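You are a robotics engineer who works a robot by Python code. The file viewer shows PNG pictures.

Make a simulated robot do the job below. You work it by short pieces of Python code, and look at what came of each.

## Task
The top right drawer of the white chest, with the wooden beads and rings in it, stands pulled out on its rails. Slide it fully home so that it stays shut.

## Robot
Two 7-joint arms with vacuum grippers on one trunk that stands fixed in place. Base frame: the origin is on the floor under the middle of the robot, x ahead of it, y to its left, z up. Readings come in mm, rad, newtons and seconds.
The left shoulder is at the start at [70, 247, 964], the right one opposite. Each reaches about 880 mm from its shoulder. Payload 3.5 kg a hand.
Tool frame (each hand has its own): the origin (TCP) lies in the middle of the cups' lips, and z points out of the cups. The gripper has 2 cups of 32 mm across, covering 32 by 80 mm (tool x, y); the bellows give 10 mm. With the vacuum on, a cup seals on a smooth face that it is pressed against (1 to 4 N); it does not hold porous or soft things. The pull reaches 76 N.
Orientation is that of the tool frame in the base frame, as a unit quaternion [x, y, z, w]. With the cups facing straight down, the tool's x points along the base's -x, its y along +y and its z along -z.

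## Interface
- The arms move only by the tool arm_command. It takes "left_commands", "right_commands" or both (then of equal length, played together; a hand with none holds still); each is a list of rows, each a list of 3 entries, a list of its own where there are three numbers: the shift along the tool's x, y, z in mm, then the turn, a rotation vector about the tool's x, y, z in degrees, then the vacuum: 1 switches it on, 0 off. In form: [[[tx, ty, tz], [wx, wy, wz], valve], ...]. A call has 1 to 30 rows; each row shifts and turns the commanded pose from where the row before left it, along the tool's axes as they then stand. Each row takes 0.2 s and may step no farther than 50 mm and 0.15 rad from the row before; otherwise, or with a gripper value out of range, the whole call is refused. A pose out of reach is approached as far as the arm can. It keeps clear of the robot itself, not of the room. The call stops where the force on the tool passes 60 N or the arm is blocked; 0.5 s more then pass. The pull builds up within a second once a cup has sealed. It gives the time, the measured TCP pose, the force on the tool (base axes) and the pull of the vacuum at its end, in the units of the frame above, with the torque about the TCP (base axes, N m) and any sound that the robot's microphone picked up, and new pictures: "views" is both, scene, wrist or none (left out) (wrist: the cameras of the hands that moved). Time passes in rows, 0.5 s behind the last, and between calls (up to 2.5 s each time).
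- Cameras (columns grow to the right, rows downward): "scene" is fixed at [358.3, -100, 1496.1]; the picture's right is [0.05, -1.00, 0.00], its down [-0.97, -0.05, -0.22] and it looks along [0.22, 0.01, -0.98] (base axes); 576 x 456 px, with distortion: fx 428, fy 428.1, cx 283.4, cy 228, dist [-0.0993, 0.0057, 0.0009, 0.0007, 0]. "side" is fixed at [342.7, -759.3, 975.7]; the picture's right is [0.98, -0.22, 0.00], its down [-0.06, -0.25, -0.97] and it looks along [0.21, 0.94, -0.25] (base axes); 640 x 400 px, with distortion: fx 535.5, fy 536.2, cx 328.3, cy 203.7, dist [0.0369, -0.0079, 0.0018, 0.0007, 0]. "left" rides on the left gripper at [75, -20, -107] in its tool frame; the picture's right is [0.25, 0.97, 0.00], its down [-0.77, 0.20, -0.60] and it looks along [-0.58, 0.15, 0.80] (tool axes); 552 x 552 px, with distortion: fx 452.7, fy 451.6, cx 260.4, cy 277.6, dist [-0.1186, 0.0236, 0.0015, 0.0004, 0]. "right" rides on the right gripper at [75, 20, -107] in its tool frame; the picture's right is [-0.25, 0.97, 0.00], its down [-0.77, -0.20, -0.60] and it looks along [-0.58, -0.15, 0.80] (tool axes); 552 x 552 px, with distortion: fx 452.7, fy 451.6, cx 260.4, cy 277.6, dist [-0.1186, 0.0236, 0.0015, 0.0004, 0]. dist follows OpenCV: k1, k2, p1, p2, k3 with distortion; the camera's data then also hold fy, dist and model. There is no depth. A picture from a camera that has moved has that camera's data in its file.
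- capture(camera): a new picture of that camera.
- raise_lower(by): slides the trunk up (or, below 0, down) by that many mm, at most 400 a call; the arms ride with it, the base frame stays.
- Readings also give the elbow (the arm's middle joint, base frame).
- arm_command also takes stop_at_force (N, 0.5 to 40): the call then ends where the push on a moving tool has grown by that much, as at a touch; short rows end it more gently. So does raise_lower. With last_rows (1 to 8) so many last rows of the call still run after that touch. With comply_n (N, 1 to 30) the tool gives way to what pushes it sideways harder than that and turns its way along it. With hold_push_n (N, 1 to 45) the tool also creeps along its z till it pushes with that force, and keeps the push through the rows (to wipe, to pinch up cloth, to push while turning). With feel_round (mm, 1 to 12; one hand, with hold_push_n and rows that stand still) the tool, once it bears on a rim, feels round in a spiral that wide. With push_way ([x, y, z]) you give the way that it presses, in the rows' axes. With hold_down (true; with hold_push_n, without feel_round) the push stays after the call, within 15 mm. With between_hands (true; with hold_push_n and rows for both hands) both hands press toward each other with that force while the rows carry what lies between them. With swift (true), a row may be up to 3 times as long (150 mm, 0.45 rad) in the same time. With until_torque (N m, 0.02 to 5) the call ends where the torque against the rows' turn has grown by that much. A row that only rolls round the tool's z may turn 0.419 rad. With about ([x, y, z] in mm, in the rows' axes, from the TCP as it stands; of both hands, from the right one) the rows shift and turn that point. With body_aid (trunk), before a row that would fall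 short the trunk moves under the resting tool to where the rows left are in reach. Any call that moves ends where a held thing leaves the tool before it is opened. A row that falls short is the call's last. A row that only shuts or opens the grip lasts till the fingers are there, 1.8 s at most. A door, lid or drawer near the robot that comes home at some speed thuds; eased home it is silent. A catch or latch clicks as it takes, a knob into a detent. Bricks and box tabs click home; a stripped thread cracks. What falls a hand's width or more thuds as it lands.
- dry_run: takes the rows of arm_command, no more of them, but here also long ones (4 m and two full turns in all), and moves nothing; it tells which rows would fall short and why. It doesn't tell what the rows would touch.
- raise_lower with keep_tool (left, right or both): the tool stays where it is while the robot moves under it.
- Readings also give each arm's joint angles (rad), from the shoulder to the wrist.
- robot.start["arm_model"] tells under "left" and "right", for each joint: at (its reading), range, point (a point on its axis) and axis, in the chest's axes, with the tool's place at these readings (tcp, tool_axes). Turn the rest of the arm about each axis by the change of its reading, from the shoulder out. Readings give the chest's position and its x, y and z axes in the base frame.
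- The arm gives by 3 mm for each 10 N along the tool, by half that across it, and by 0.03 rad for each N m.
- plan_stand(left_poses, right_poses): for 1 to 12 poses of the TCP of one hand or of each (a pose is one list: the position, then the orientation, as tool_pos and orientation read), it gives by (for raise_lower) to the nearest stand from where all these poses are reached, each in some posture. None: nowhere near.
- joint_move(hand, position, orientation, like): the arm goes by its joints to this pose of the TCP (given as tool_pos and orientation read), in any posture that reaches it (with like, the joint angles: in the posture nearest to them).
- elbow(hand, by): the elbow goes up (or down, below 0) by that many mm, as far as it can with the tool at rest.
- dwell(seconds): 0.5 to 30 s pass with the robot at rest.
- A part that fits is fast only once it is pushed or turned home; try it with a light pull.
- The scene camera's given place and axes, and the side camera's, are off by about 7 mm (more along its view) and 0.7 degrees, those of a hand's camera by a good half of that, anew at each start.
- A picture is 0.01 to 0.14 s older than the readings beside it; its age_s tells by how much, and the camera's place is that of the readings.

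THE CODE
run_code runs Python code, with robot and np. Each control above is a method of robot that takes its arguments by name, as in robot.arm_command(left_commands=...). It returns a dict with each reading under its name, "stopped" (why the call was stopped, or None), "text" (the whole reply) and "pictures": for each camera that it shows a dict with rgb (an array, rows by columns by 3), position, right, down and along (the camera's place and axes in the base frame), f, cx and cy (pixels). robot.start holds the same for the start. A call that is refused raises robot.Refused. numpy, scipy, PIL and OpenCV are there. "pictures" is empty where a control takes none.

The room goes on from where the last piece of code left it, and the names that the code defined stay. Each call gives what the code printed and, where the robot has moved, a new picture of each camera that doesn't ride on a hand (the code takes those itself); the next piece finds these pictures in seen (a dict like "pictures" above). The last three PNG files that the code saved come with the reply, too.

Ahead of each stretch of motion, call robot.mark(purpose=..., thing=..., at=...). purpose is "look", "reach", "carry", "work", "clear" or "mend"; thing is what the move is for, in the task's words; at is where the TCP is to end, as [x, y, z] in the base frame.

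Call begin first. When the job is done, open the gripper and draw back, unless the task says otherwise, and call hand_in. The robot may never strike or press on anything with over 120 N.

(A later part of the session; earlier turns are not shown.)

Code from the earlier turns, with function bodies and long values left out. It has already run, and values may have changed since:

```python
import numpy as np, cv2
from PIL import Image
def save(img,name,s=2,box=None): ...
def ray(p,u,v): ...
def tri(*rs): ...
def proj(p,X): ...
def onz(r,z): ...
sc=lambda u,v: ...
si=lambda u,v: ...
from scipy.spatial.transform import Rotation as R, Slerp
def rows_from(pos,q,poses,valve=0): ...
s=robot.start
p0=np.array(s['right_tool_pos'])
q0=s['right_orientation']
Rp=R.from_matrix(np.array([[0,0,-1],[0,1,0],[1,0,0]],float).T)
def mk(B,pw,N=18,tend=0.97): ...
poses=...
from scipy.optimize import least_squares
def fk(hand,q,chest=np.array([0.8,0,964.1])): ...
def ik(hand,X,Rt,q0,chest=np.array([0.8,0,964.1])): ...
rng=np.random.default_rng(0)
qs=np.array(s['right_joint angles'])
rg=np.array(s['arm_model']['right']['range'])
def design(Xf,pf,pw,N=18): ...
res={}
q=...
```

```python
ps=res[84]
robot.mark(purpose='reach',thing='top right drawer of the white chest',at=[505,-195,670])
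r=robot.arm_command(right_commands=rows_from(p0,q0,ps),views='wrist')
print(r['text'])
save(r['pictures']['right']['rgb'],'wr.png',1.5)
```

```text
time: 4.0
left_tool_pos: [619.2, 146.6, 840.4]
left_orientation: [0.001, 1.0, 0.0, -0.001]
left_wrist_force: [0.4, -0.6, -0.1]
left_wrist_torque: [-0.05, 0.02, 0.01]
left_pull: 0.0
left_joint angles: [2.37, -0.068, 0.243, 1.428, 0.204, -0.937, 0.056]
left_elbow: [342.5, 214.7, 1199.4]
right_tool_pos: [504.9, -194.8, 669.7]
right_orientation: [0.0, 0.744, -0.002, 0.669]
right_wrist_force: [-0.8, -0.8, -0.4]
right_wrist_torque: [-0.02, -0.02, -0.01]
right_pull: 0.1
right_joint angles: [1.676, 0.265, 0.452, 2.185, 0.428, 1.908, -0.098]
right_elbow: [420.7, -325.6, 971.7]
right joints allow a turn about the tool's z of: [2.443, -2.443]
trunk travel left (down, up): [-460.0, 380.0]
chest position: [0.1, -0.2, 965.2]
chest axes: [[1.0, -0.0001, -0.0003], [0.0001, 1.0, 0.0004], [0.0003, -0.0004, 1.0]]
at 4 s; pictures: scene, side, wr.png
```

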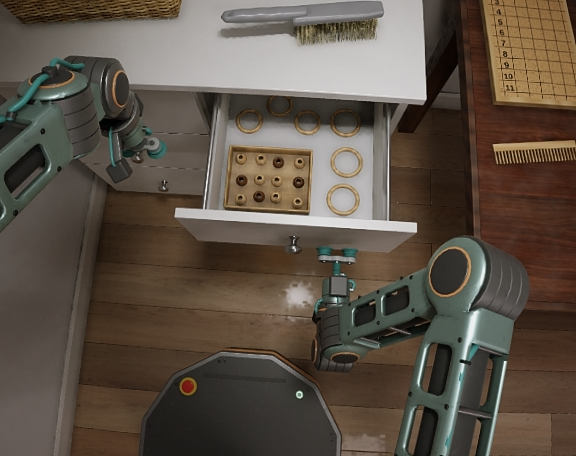

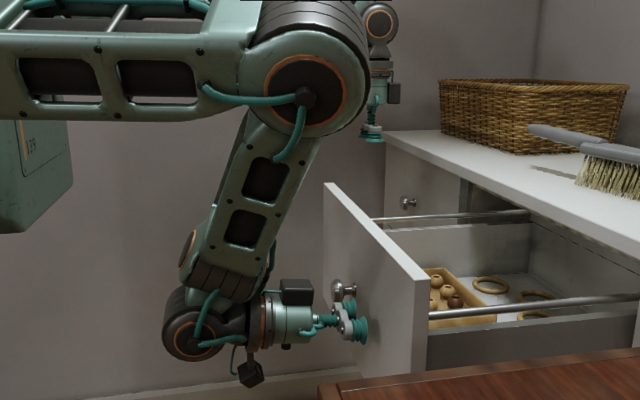

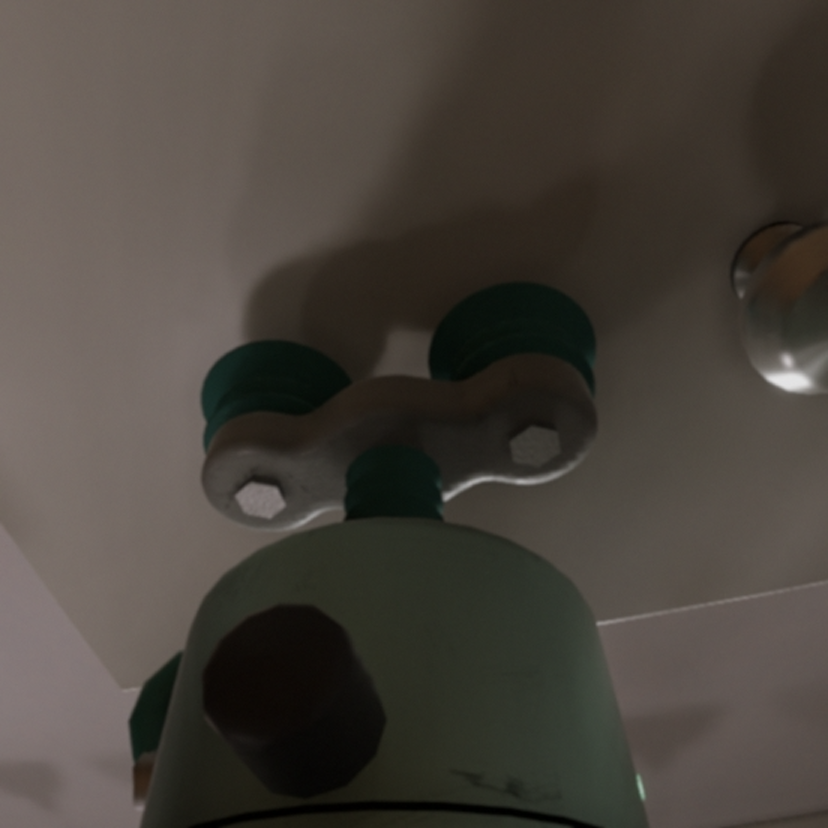

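```python
Xc,Rc=ps[-1]
xs=list(505+12.5*np.arange(1,21))+list(755+np.cumsum([4,3,3,3,2.5,2.5,2.5,2.5,2.5,2.5]))
push=[(np.array([x,-195,670]),R.from_euler('y',180-min(90,84+(x-505)/15),degrees=True)) for x in xs]
rw=rows_from(Xc,Rc.as_quat(),push)
d=robot.dry_run(right_commands=rw);print(d['text'])
if 'every row' in d['text']:
    robot.mark(purpose='work',thing='top right drawer of the white chest',at=[778,-195,670])
    r=robot.arm_command(right_commands=rw,stop_at_force=22,views='wrist')
    print(r['text'])
    save(r['pictures']['right']['rgb'],'wr.png',1.5)
```

```text
every row is in reach
time: 16.4
left_tool_pos: [618.5, 147.1, 840.9]
left_orientation: [0.001, 1.0, 0.0, -0.001]
left_wrist_force: [0.1, -0.4, 0.7]
left_wrist_torque: [-0.04, -0.01, 0.01]
left_pull: 0.1
left_joint angles: [2.37, -0.068, 0.241, 1.428, 0.202, -0.937, 0.056]
left_elbow: [342.5, 214.7, 1199.4]
right_tool_pos: [781.7, -192.7, 670.6]
right_orientation: [0.0, 0.707, 0.004, 0.707]
right_wrist_force: [-3.7, -0.5, 0.1]
right_wrist_torque: [-0.04, 0.01, -0.01]
right_pull: 0.1
right_joint angles: [1.646, -0.105, 0.061, 1.218, 0.255, 1.136, 0.183]
right_elbow: [430.0, -210.1, 960.3]
right joints allow a turn about the tool's z of: [5.76, -4.014]
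trunk travel left (down, up): [-460.0, 380.0]
chest position: [-0.4, 0.1, 965.2]
chest axes: [[1.0, -0.0001, 0.0003], [0.0001, 1.0, 0.0001], [-0.0003, -0.0001, 1.0]]
heard: click
at 17 s; pictures: scene, side, wr.png
```

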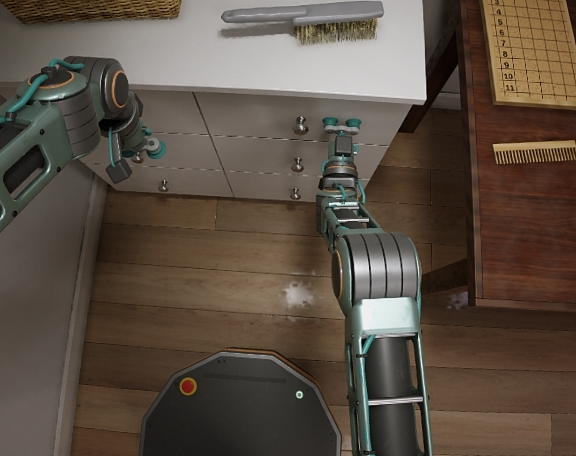

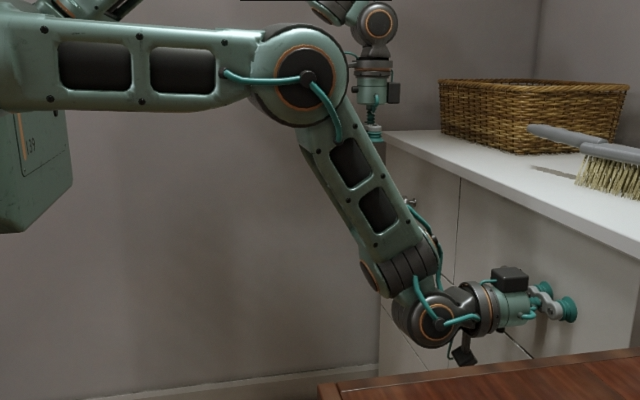

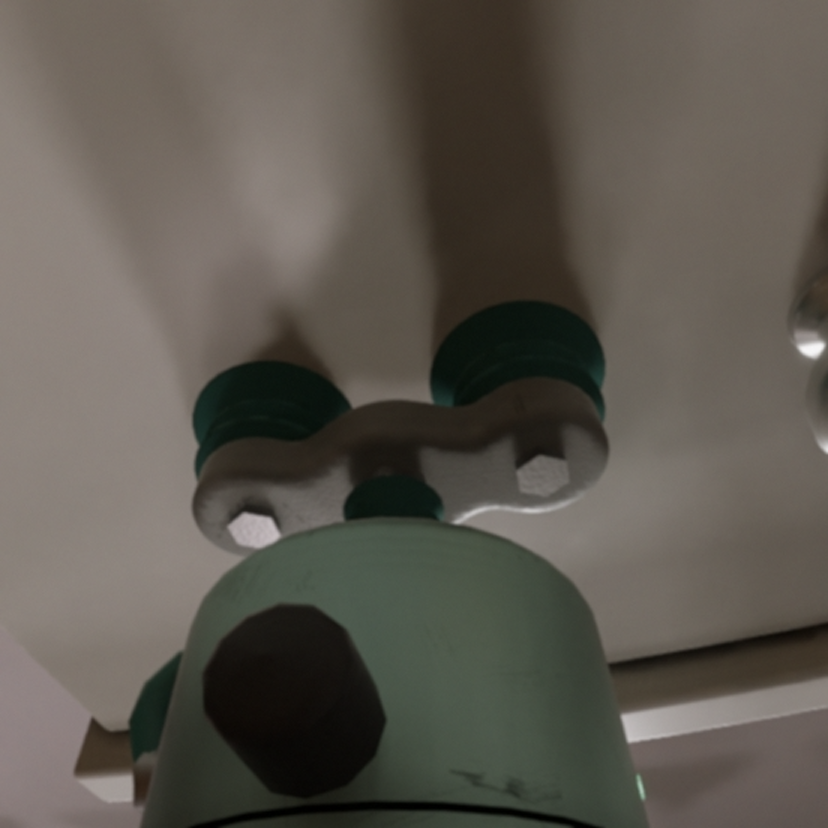

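```python
save(seen['scene']['rgb'],'scene.png',4,(140,60,460,290))
save(seen['side']['rgb'],'side.png',4,(300,110,640,400))
L=robot.capture(camera='left')['pictures']['left']
save(L['rgb'],'left.png',2)
```

```text
at 17 s; pictures: scene.png, side.png, left.png
```

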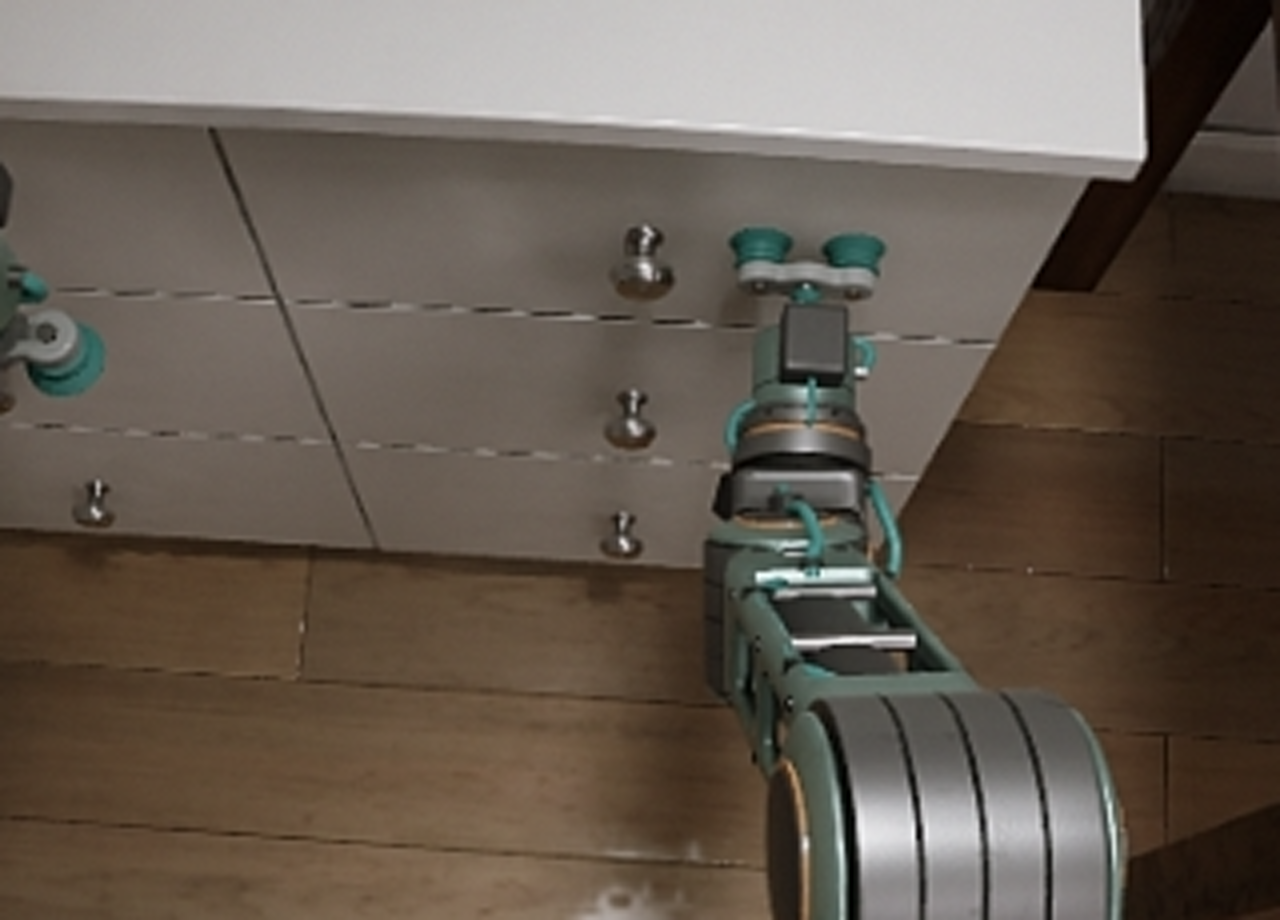

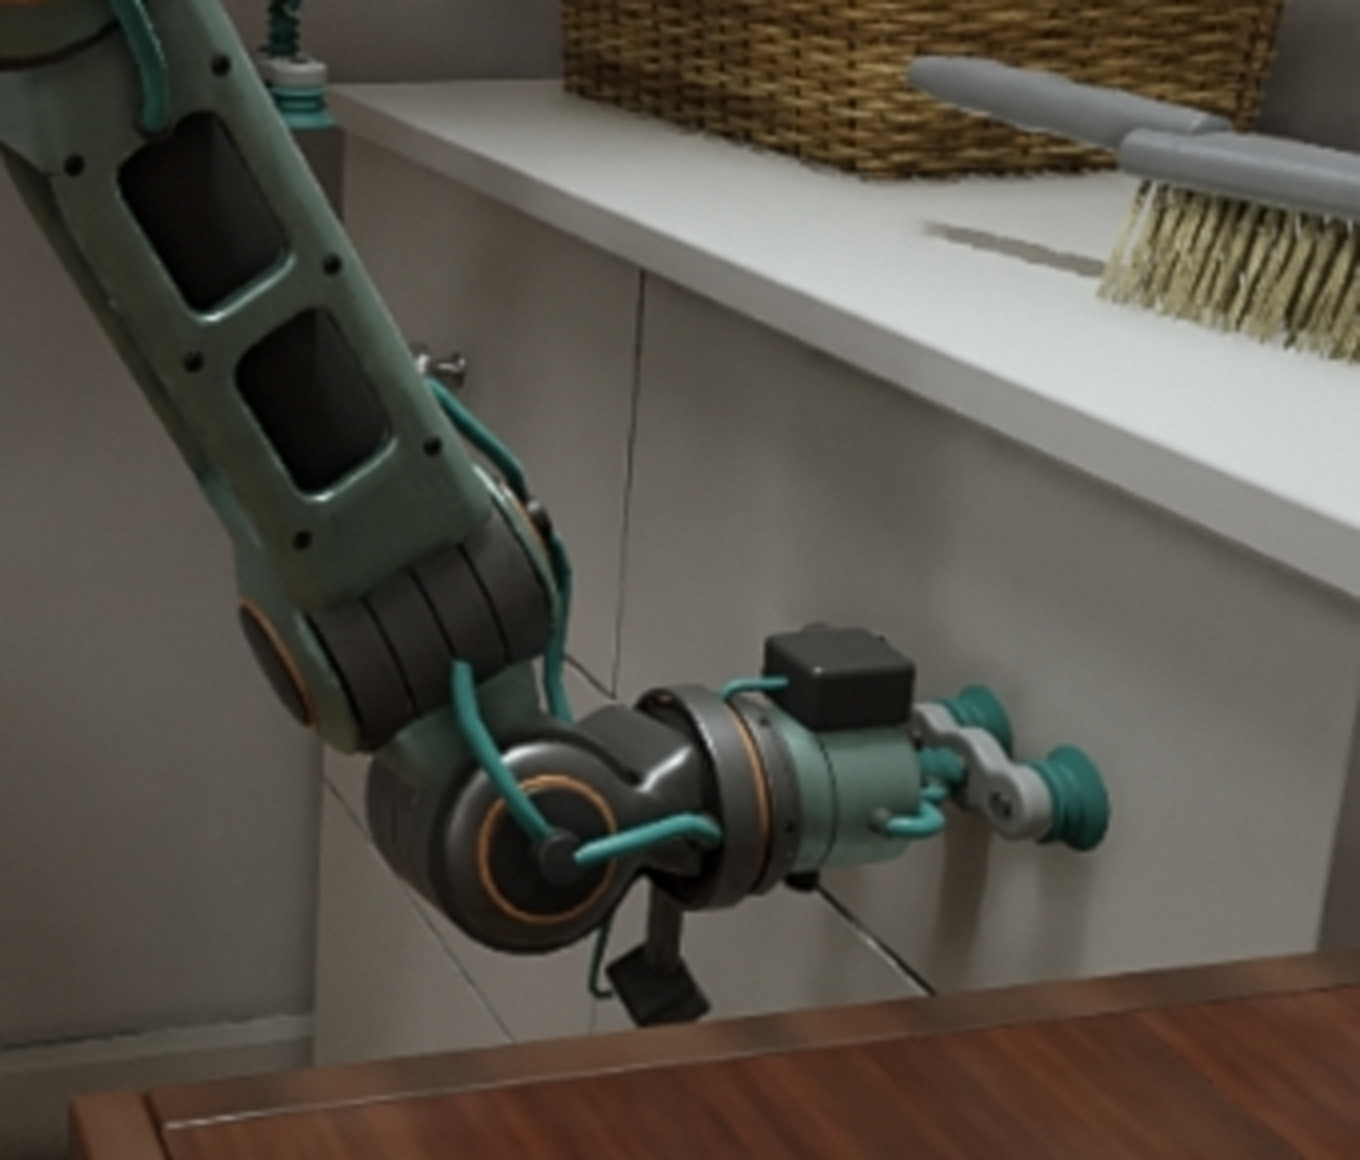

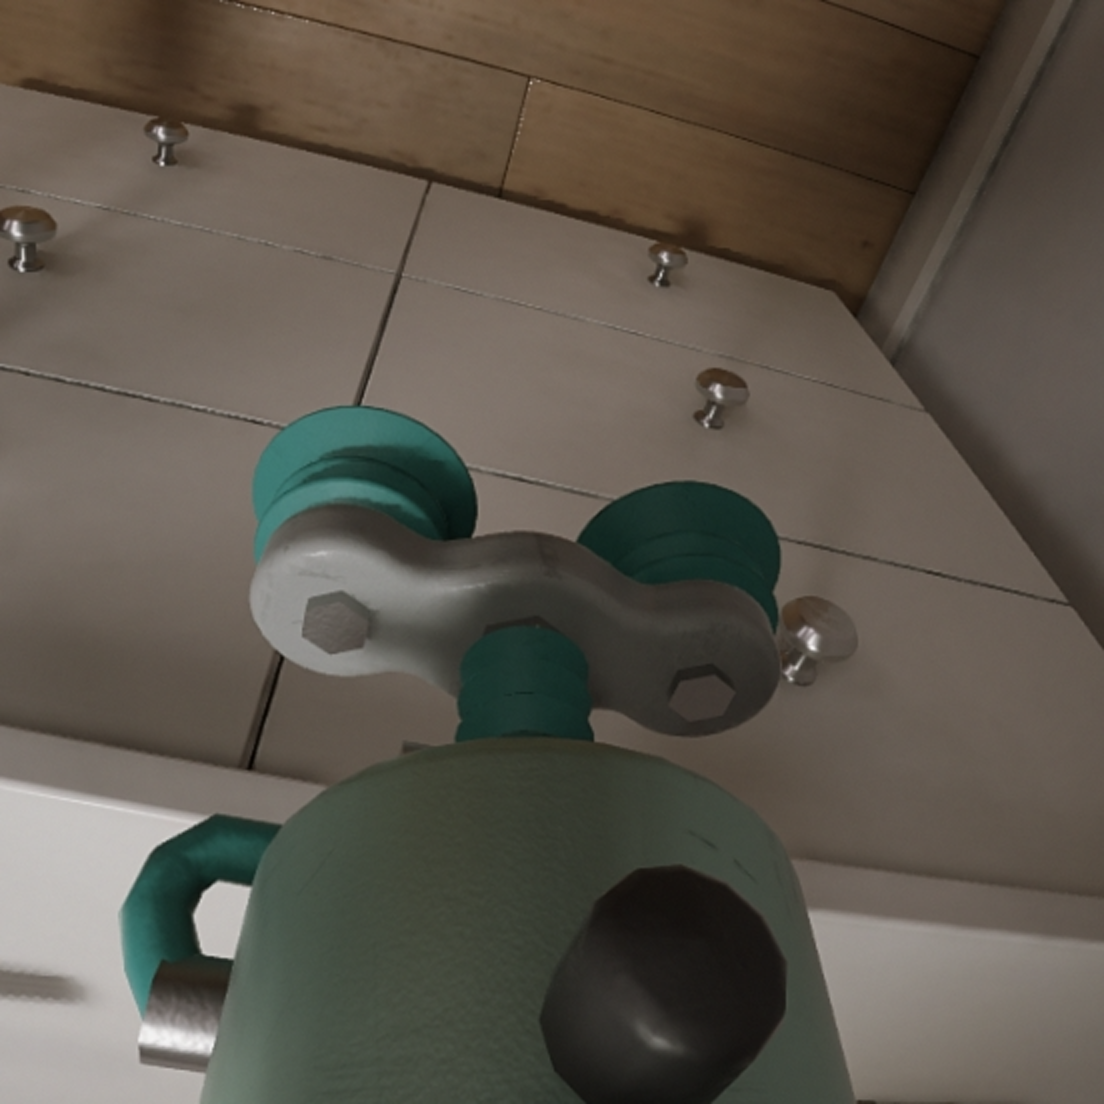

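```python
before={k:v['rgb'].copy() for k,v in seen.items()}
robot.mark(purpose='clear',thing='top right drawer of the white chest',at=[653,-195,670])
r=robot.arm_command(right_commands=[[[0,0,-d],[0,0,0],0] for d in [6,12,20,26,26,22,12,6]],views='wrist')
print(r['text'])
a=robot.capture(camera='scene')['pictures']['scene'];b=robot.capture(camera='side')['pictures']['side']
save(a['rgb'],'scene.png',4,(140,60,460,290))
save(b['rgb'],'side.png',4,(300,110,640,400))
L2=robot.capture(camera='left')['pictures']['left']
Image.fromarray(np.hstack([L2['rgb'],r['pictures']['right']['rgb']])).save('wr.png')
```

```text
time: 18.6
left_tool_pos: [618.8, 147.1, 840.6]
left_orientation: [0.001, 1.0, 0.0, -0.001]
left_wrist_force: [0.2, 0.2, 0.1]
left_wrist_torque: [0.02, -0.01, 0.02]
left_pull: 0.0
left_joint angles: [2.37, -0.068, 0.243, 1.428, 0.202, -0.937, 0.056]
left_elbow: [342.5, 214.7, 1199.4]
right_tool_pos: [651.3, -195.1, 670.7]
right_orientation: [0.0, 0.707, 0.002, 0.707]
right_wrist_force: [0.0, -0.2, 0.0]
right_wrist_torque: [0.03, -0.02, 0.02]
right_pull: 0.1
right_joint angles: [1.737, 0.038, 0.264, 1.731, 0.403, 1.559, 0.141]
right_elbow: [426.1, -252.4, 992.8]
right joints allow a turn about the tool's z of: [4.363, -4.014]
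trunk travel left (down, up): [-460.0, 380.0]
chest position: [-0.0, 0.1, 965.2]
chest axes: [[1.0, 0.0, -0.0001], [0.0, 1.0, 0.0001], [0.0001, -0.0001, 1.0]]
at 19 s; pictures: scene, side, scene.png, side.png, wr.png
```

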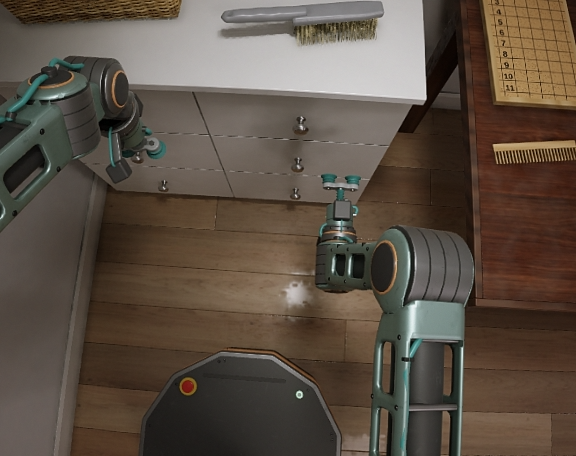

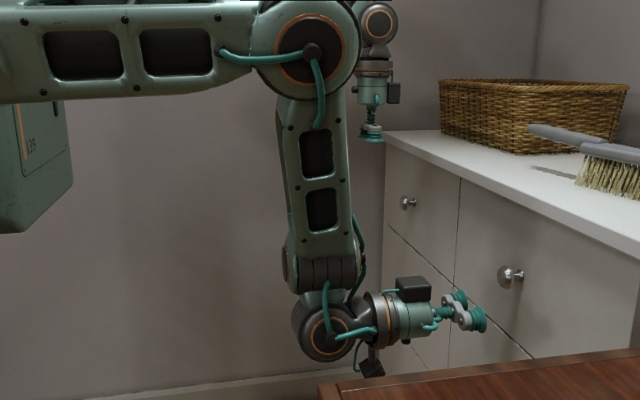

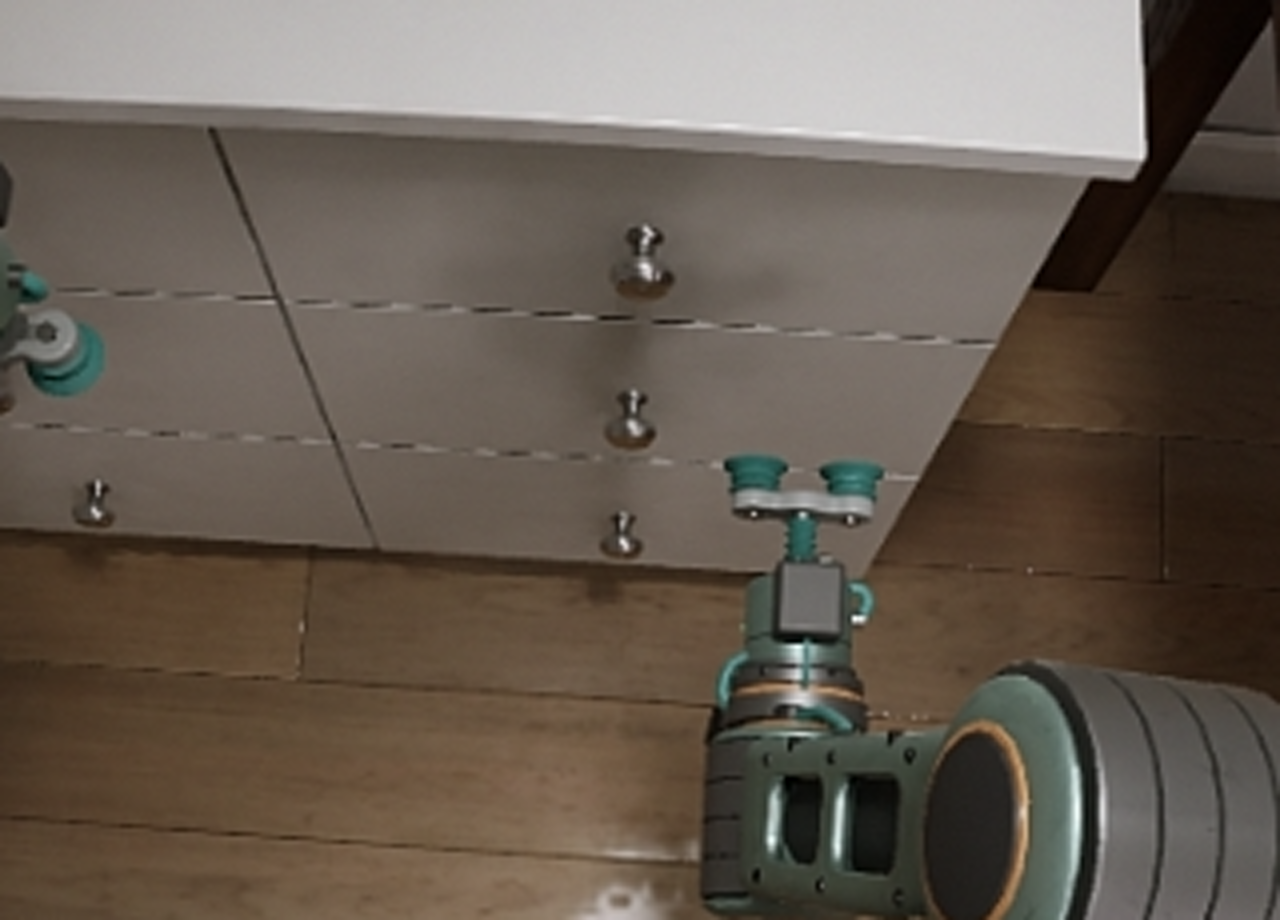

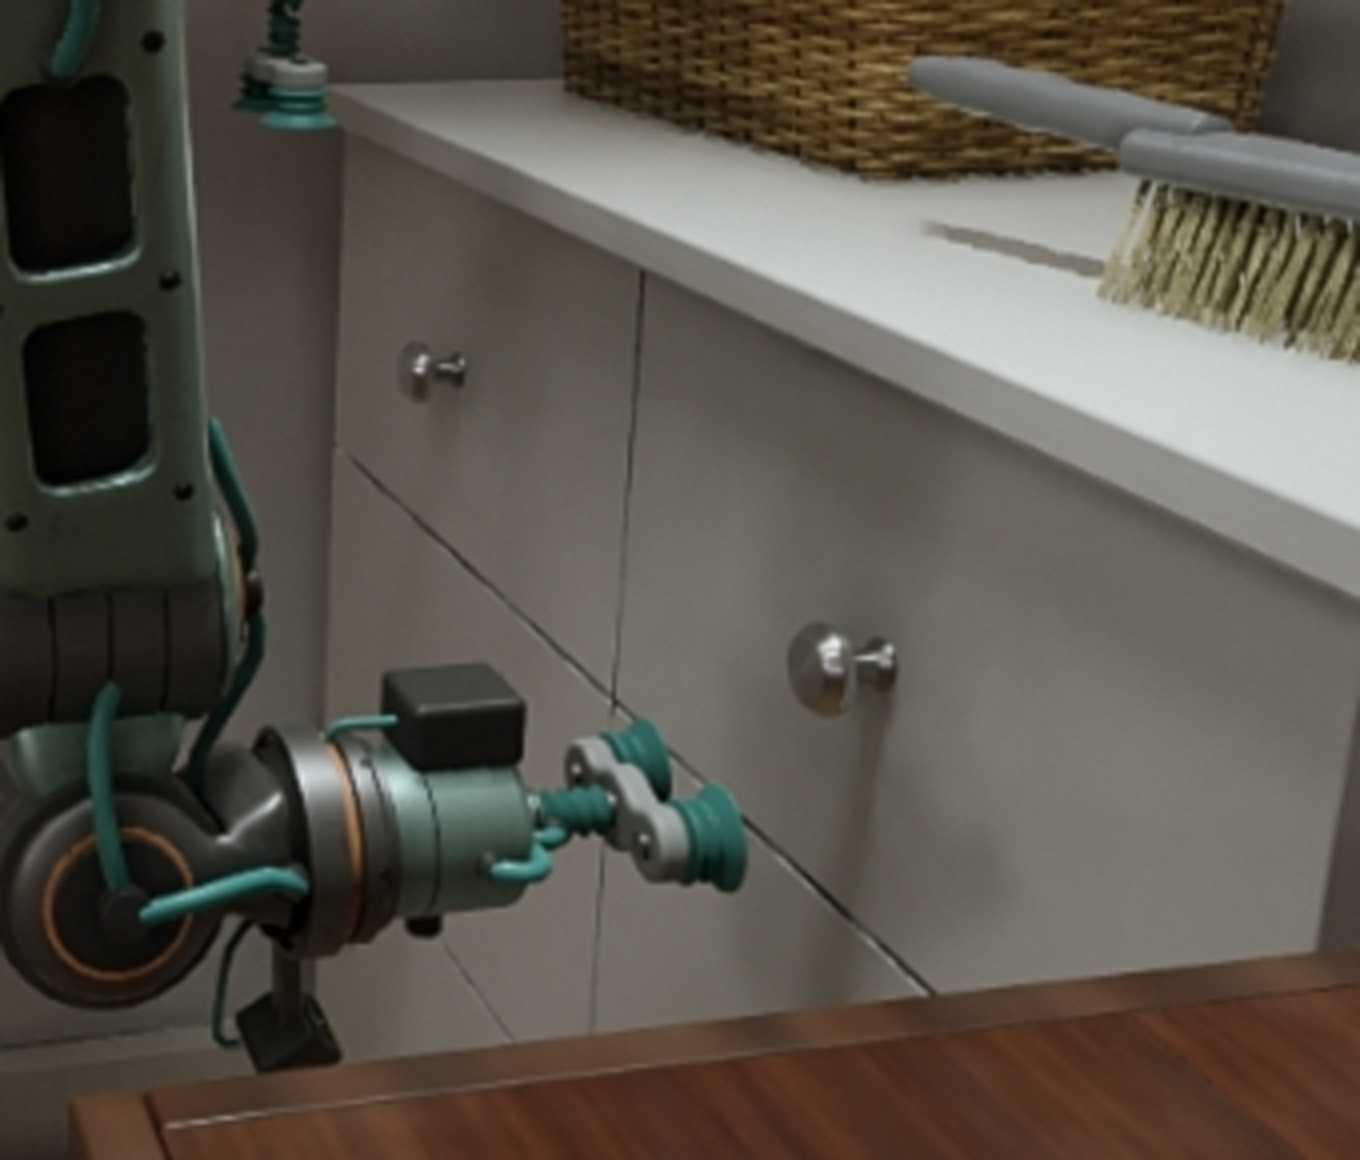

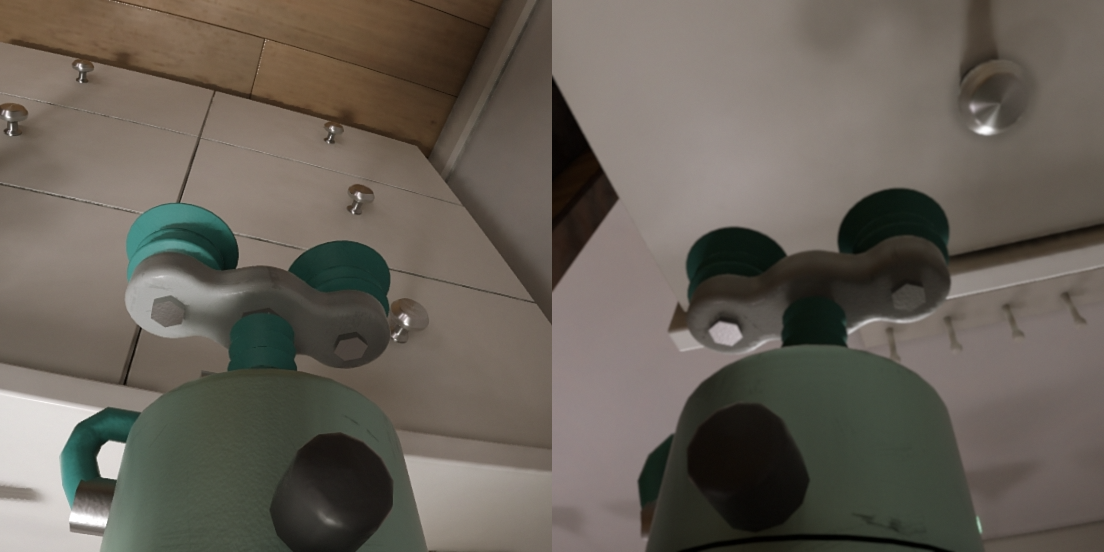

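Request:
hand_in()

```text
Handed in.
```

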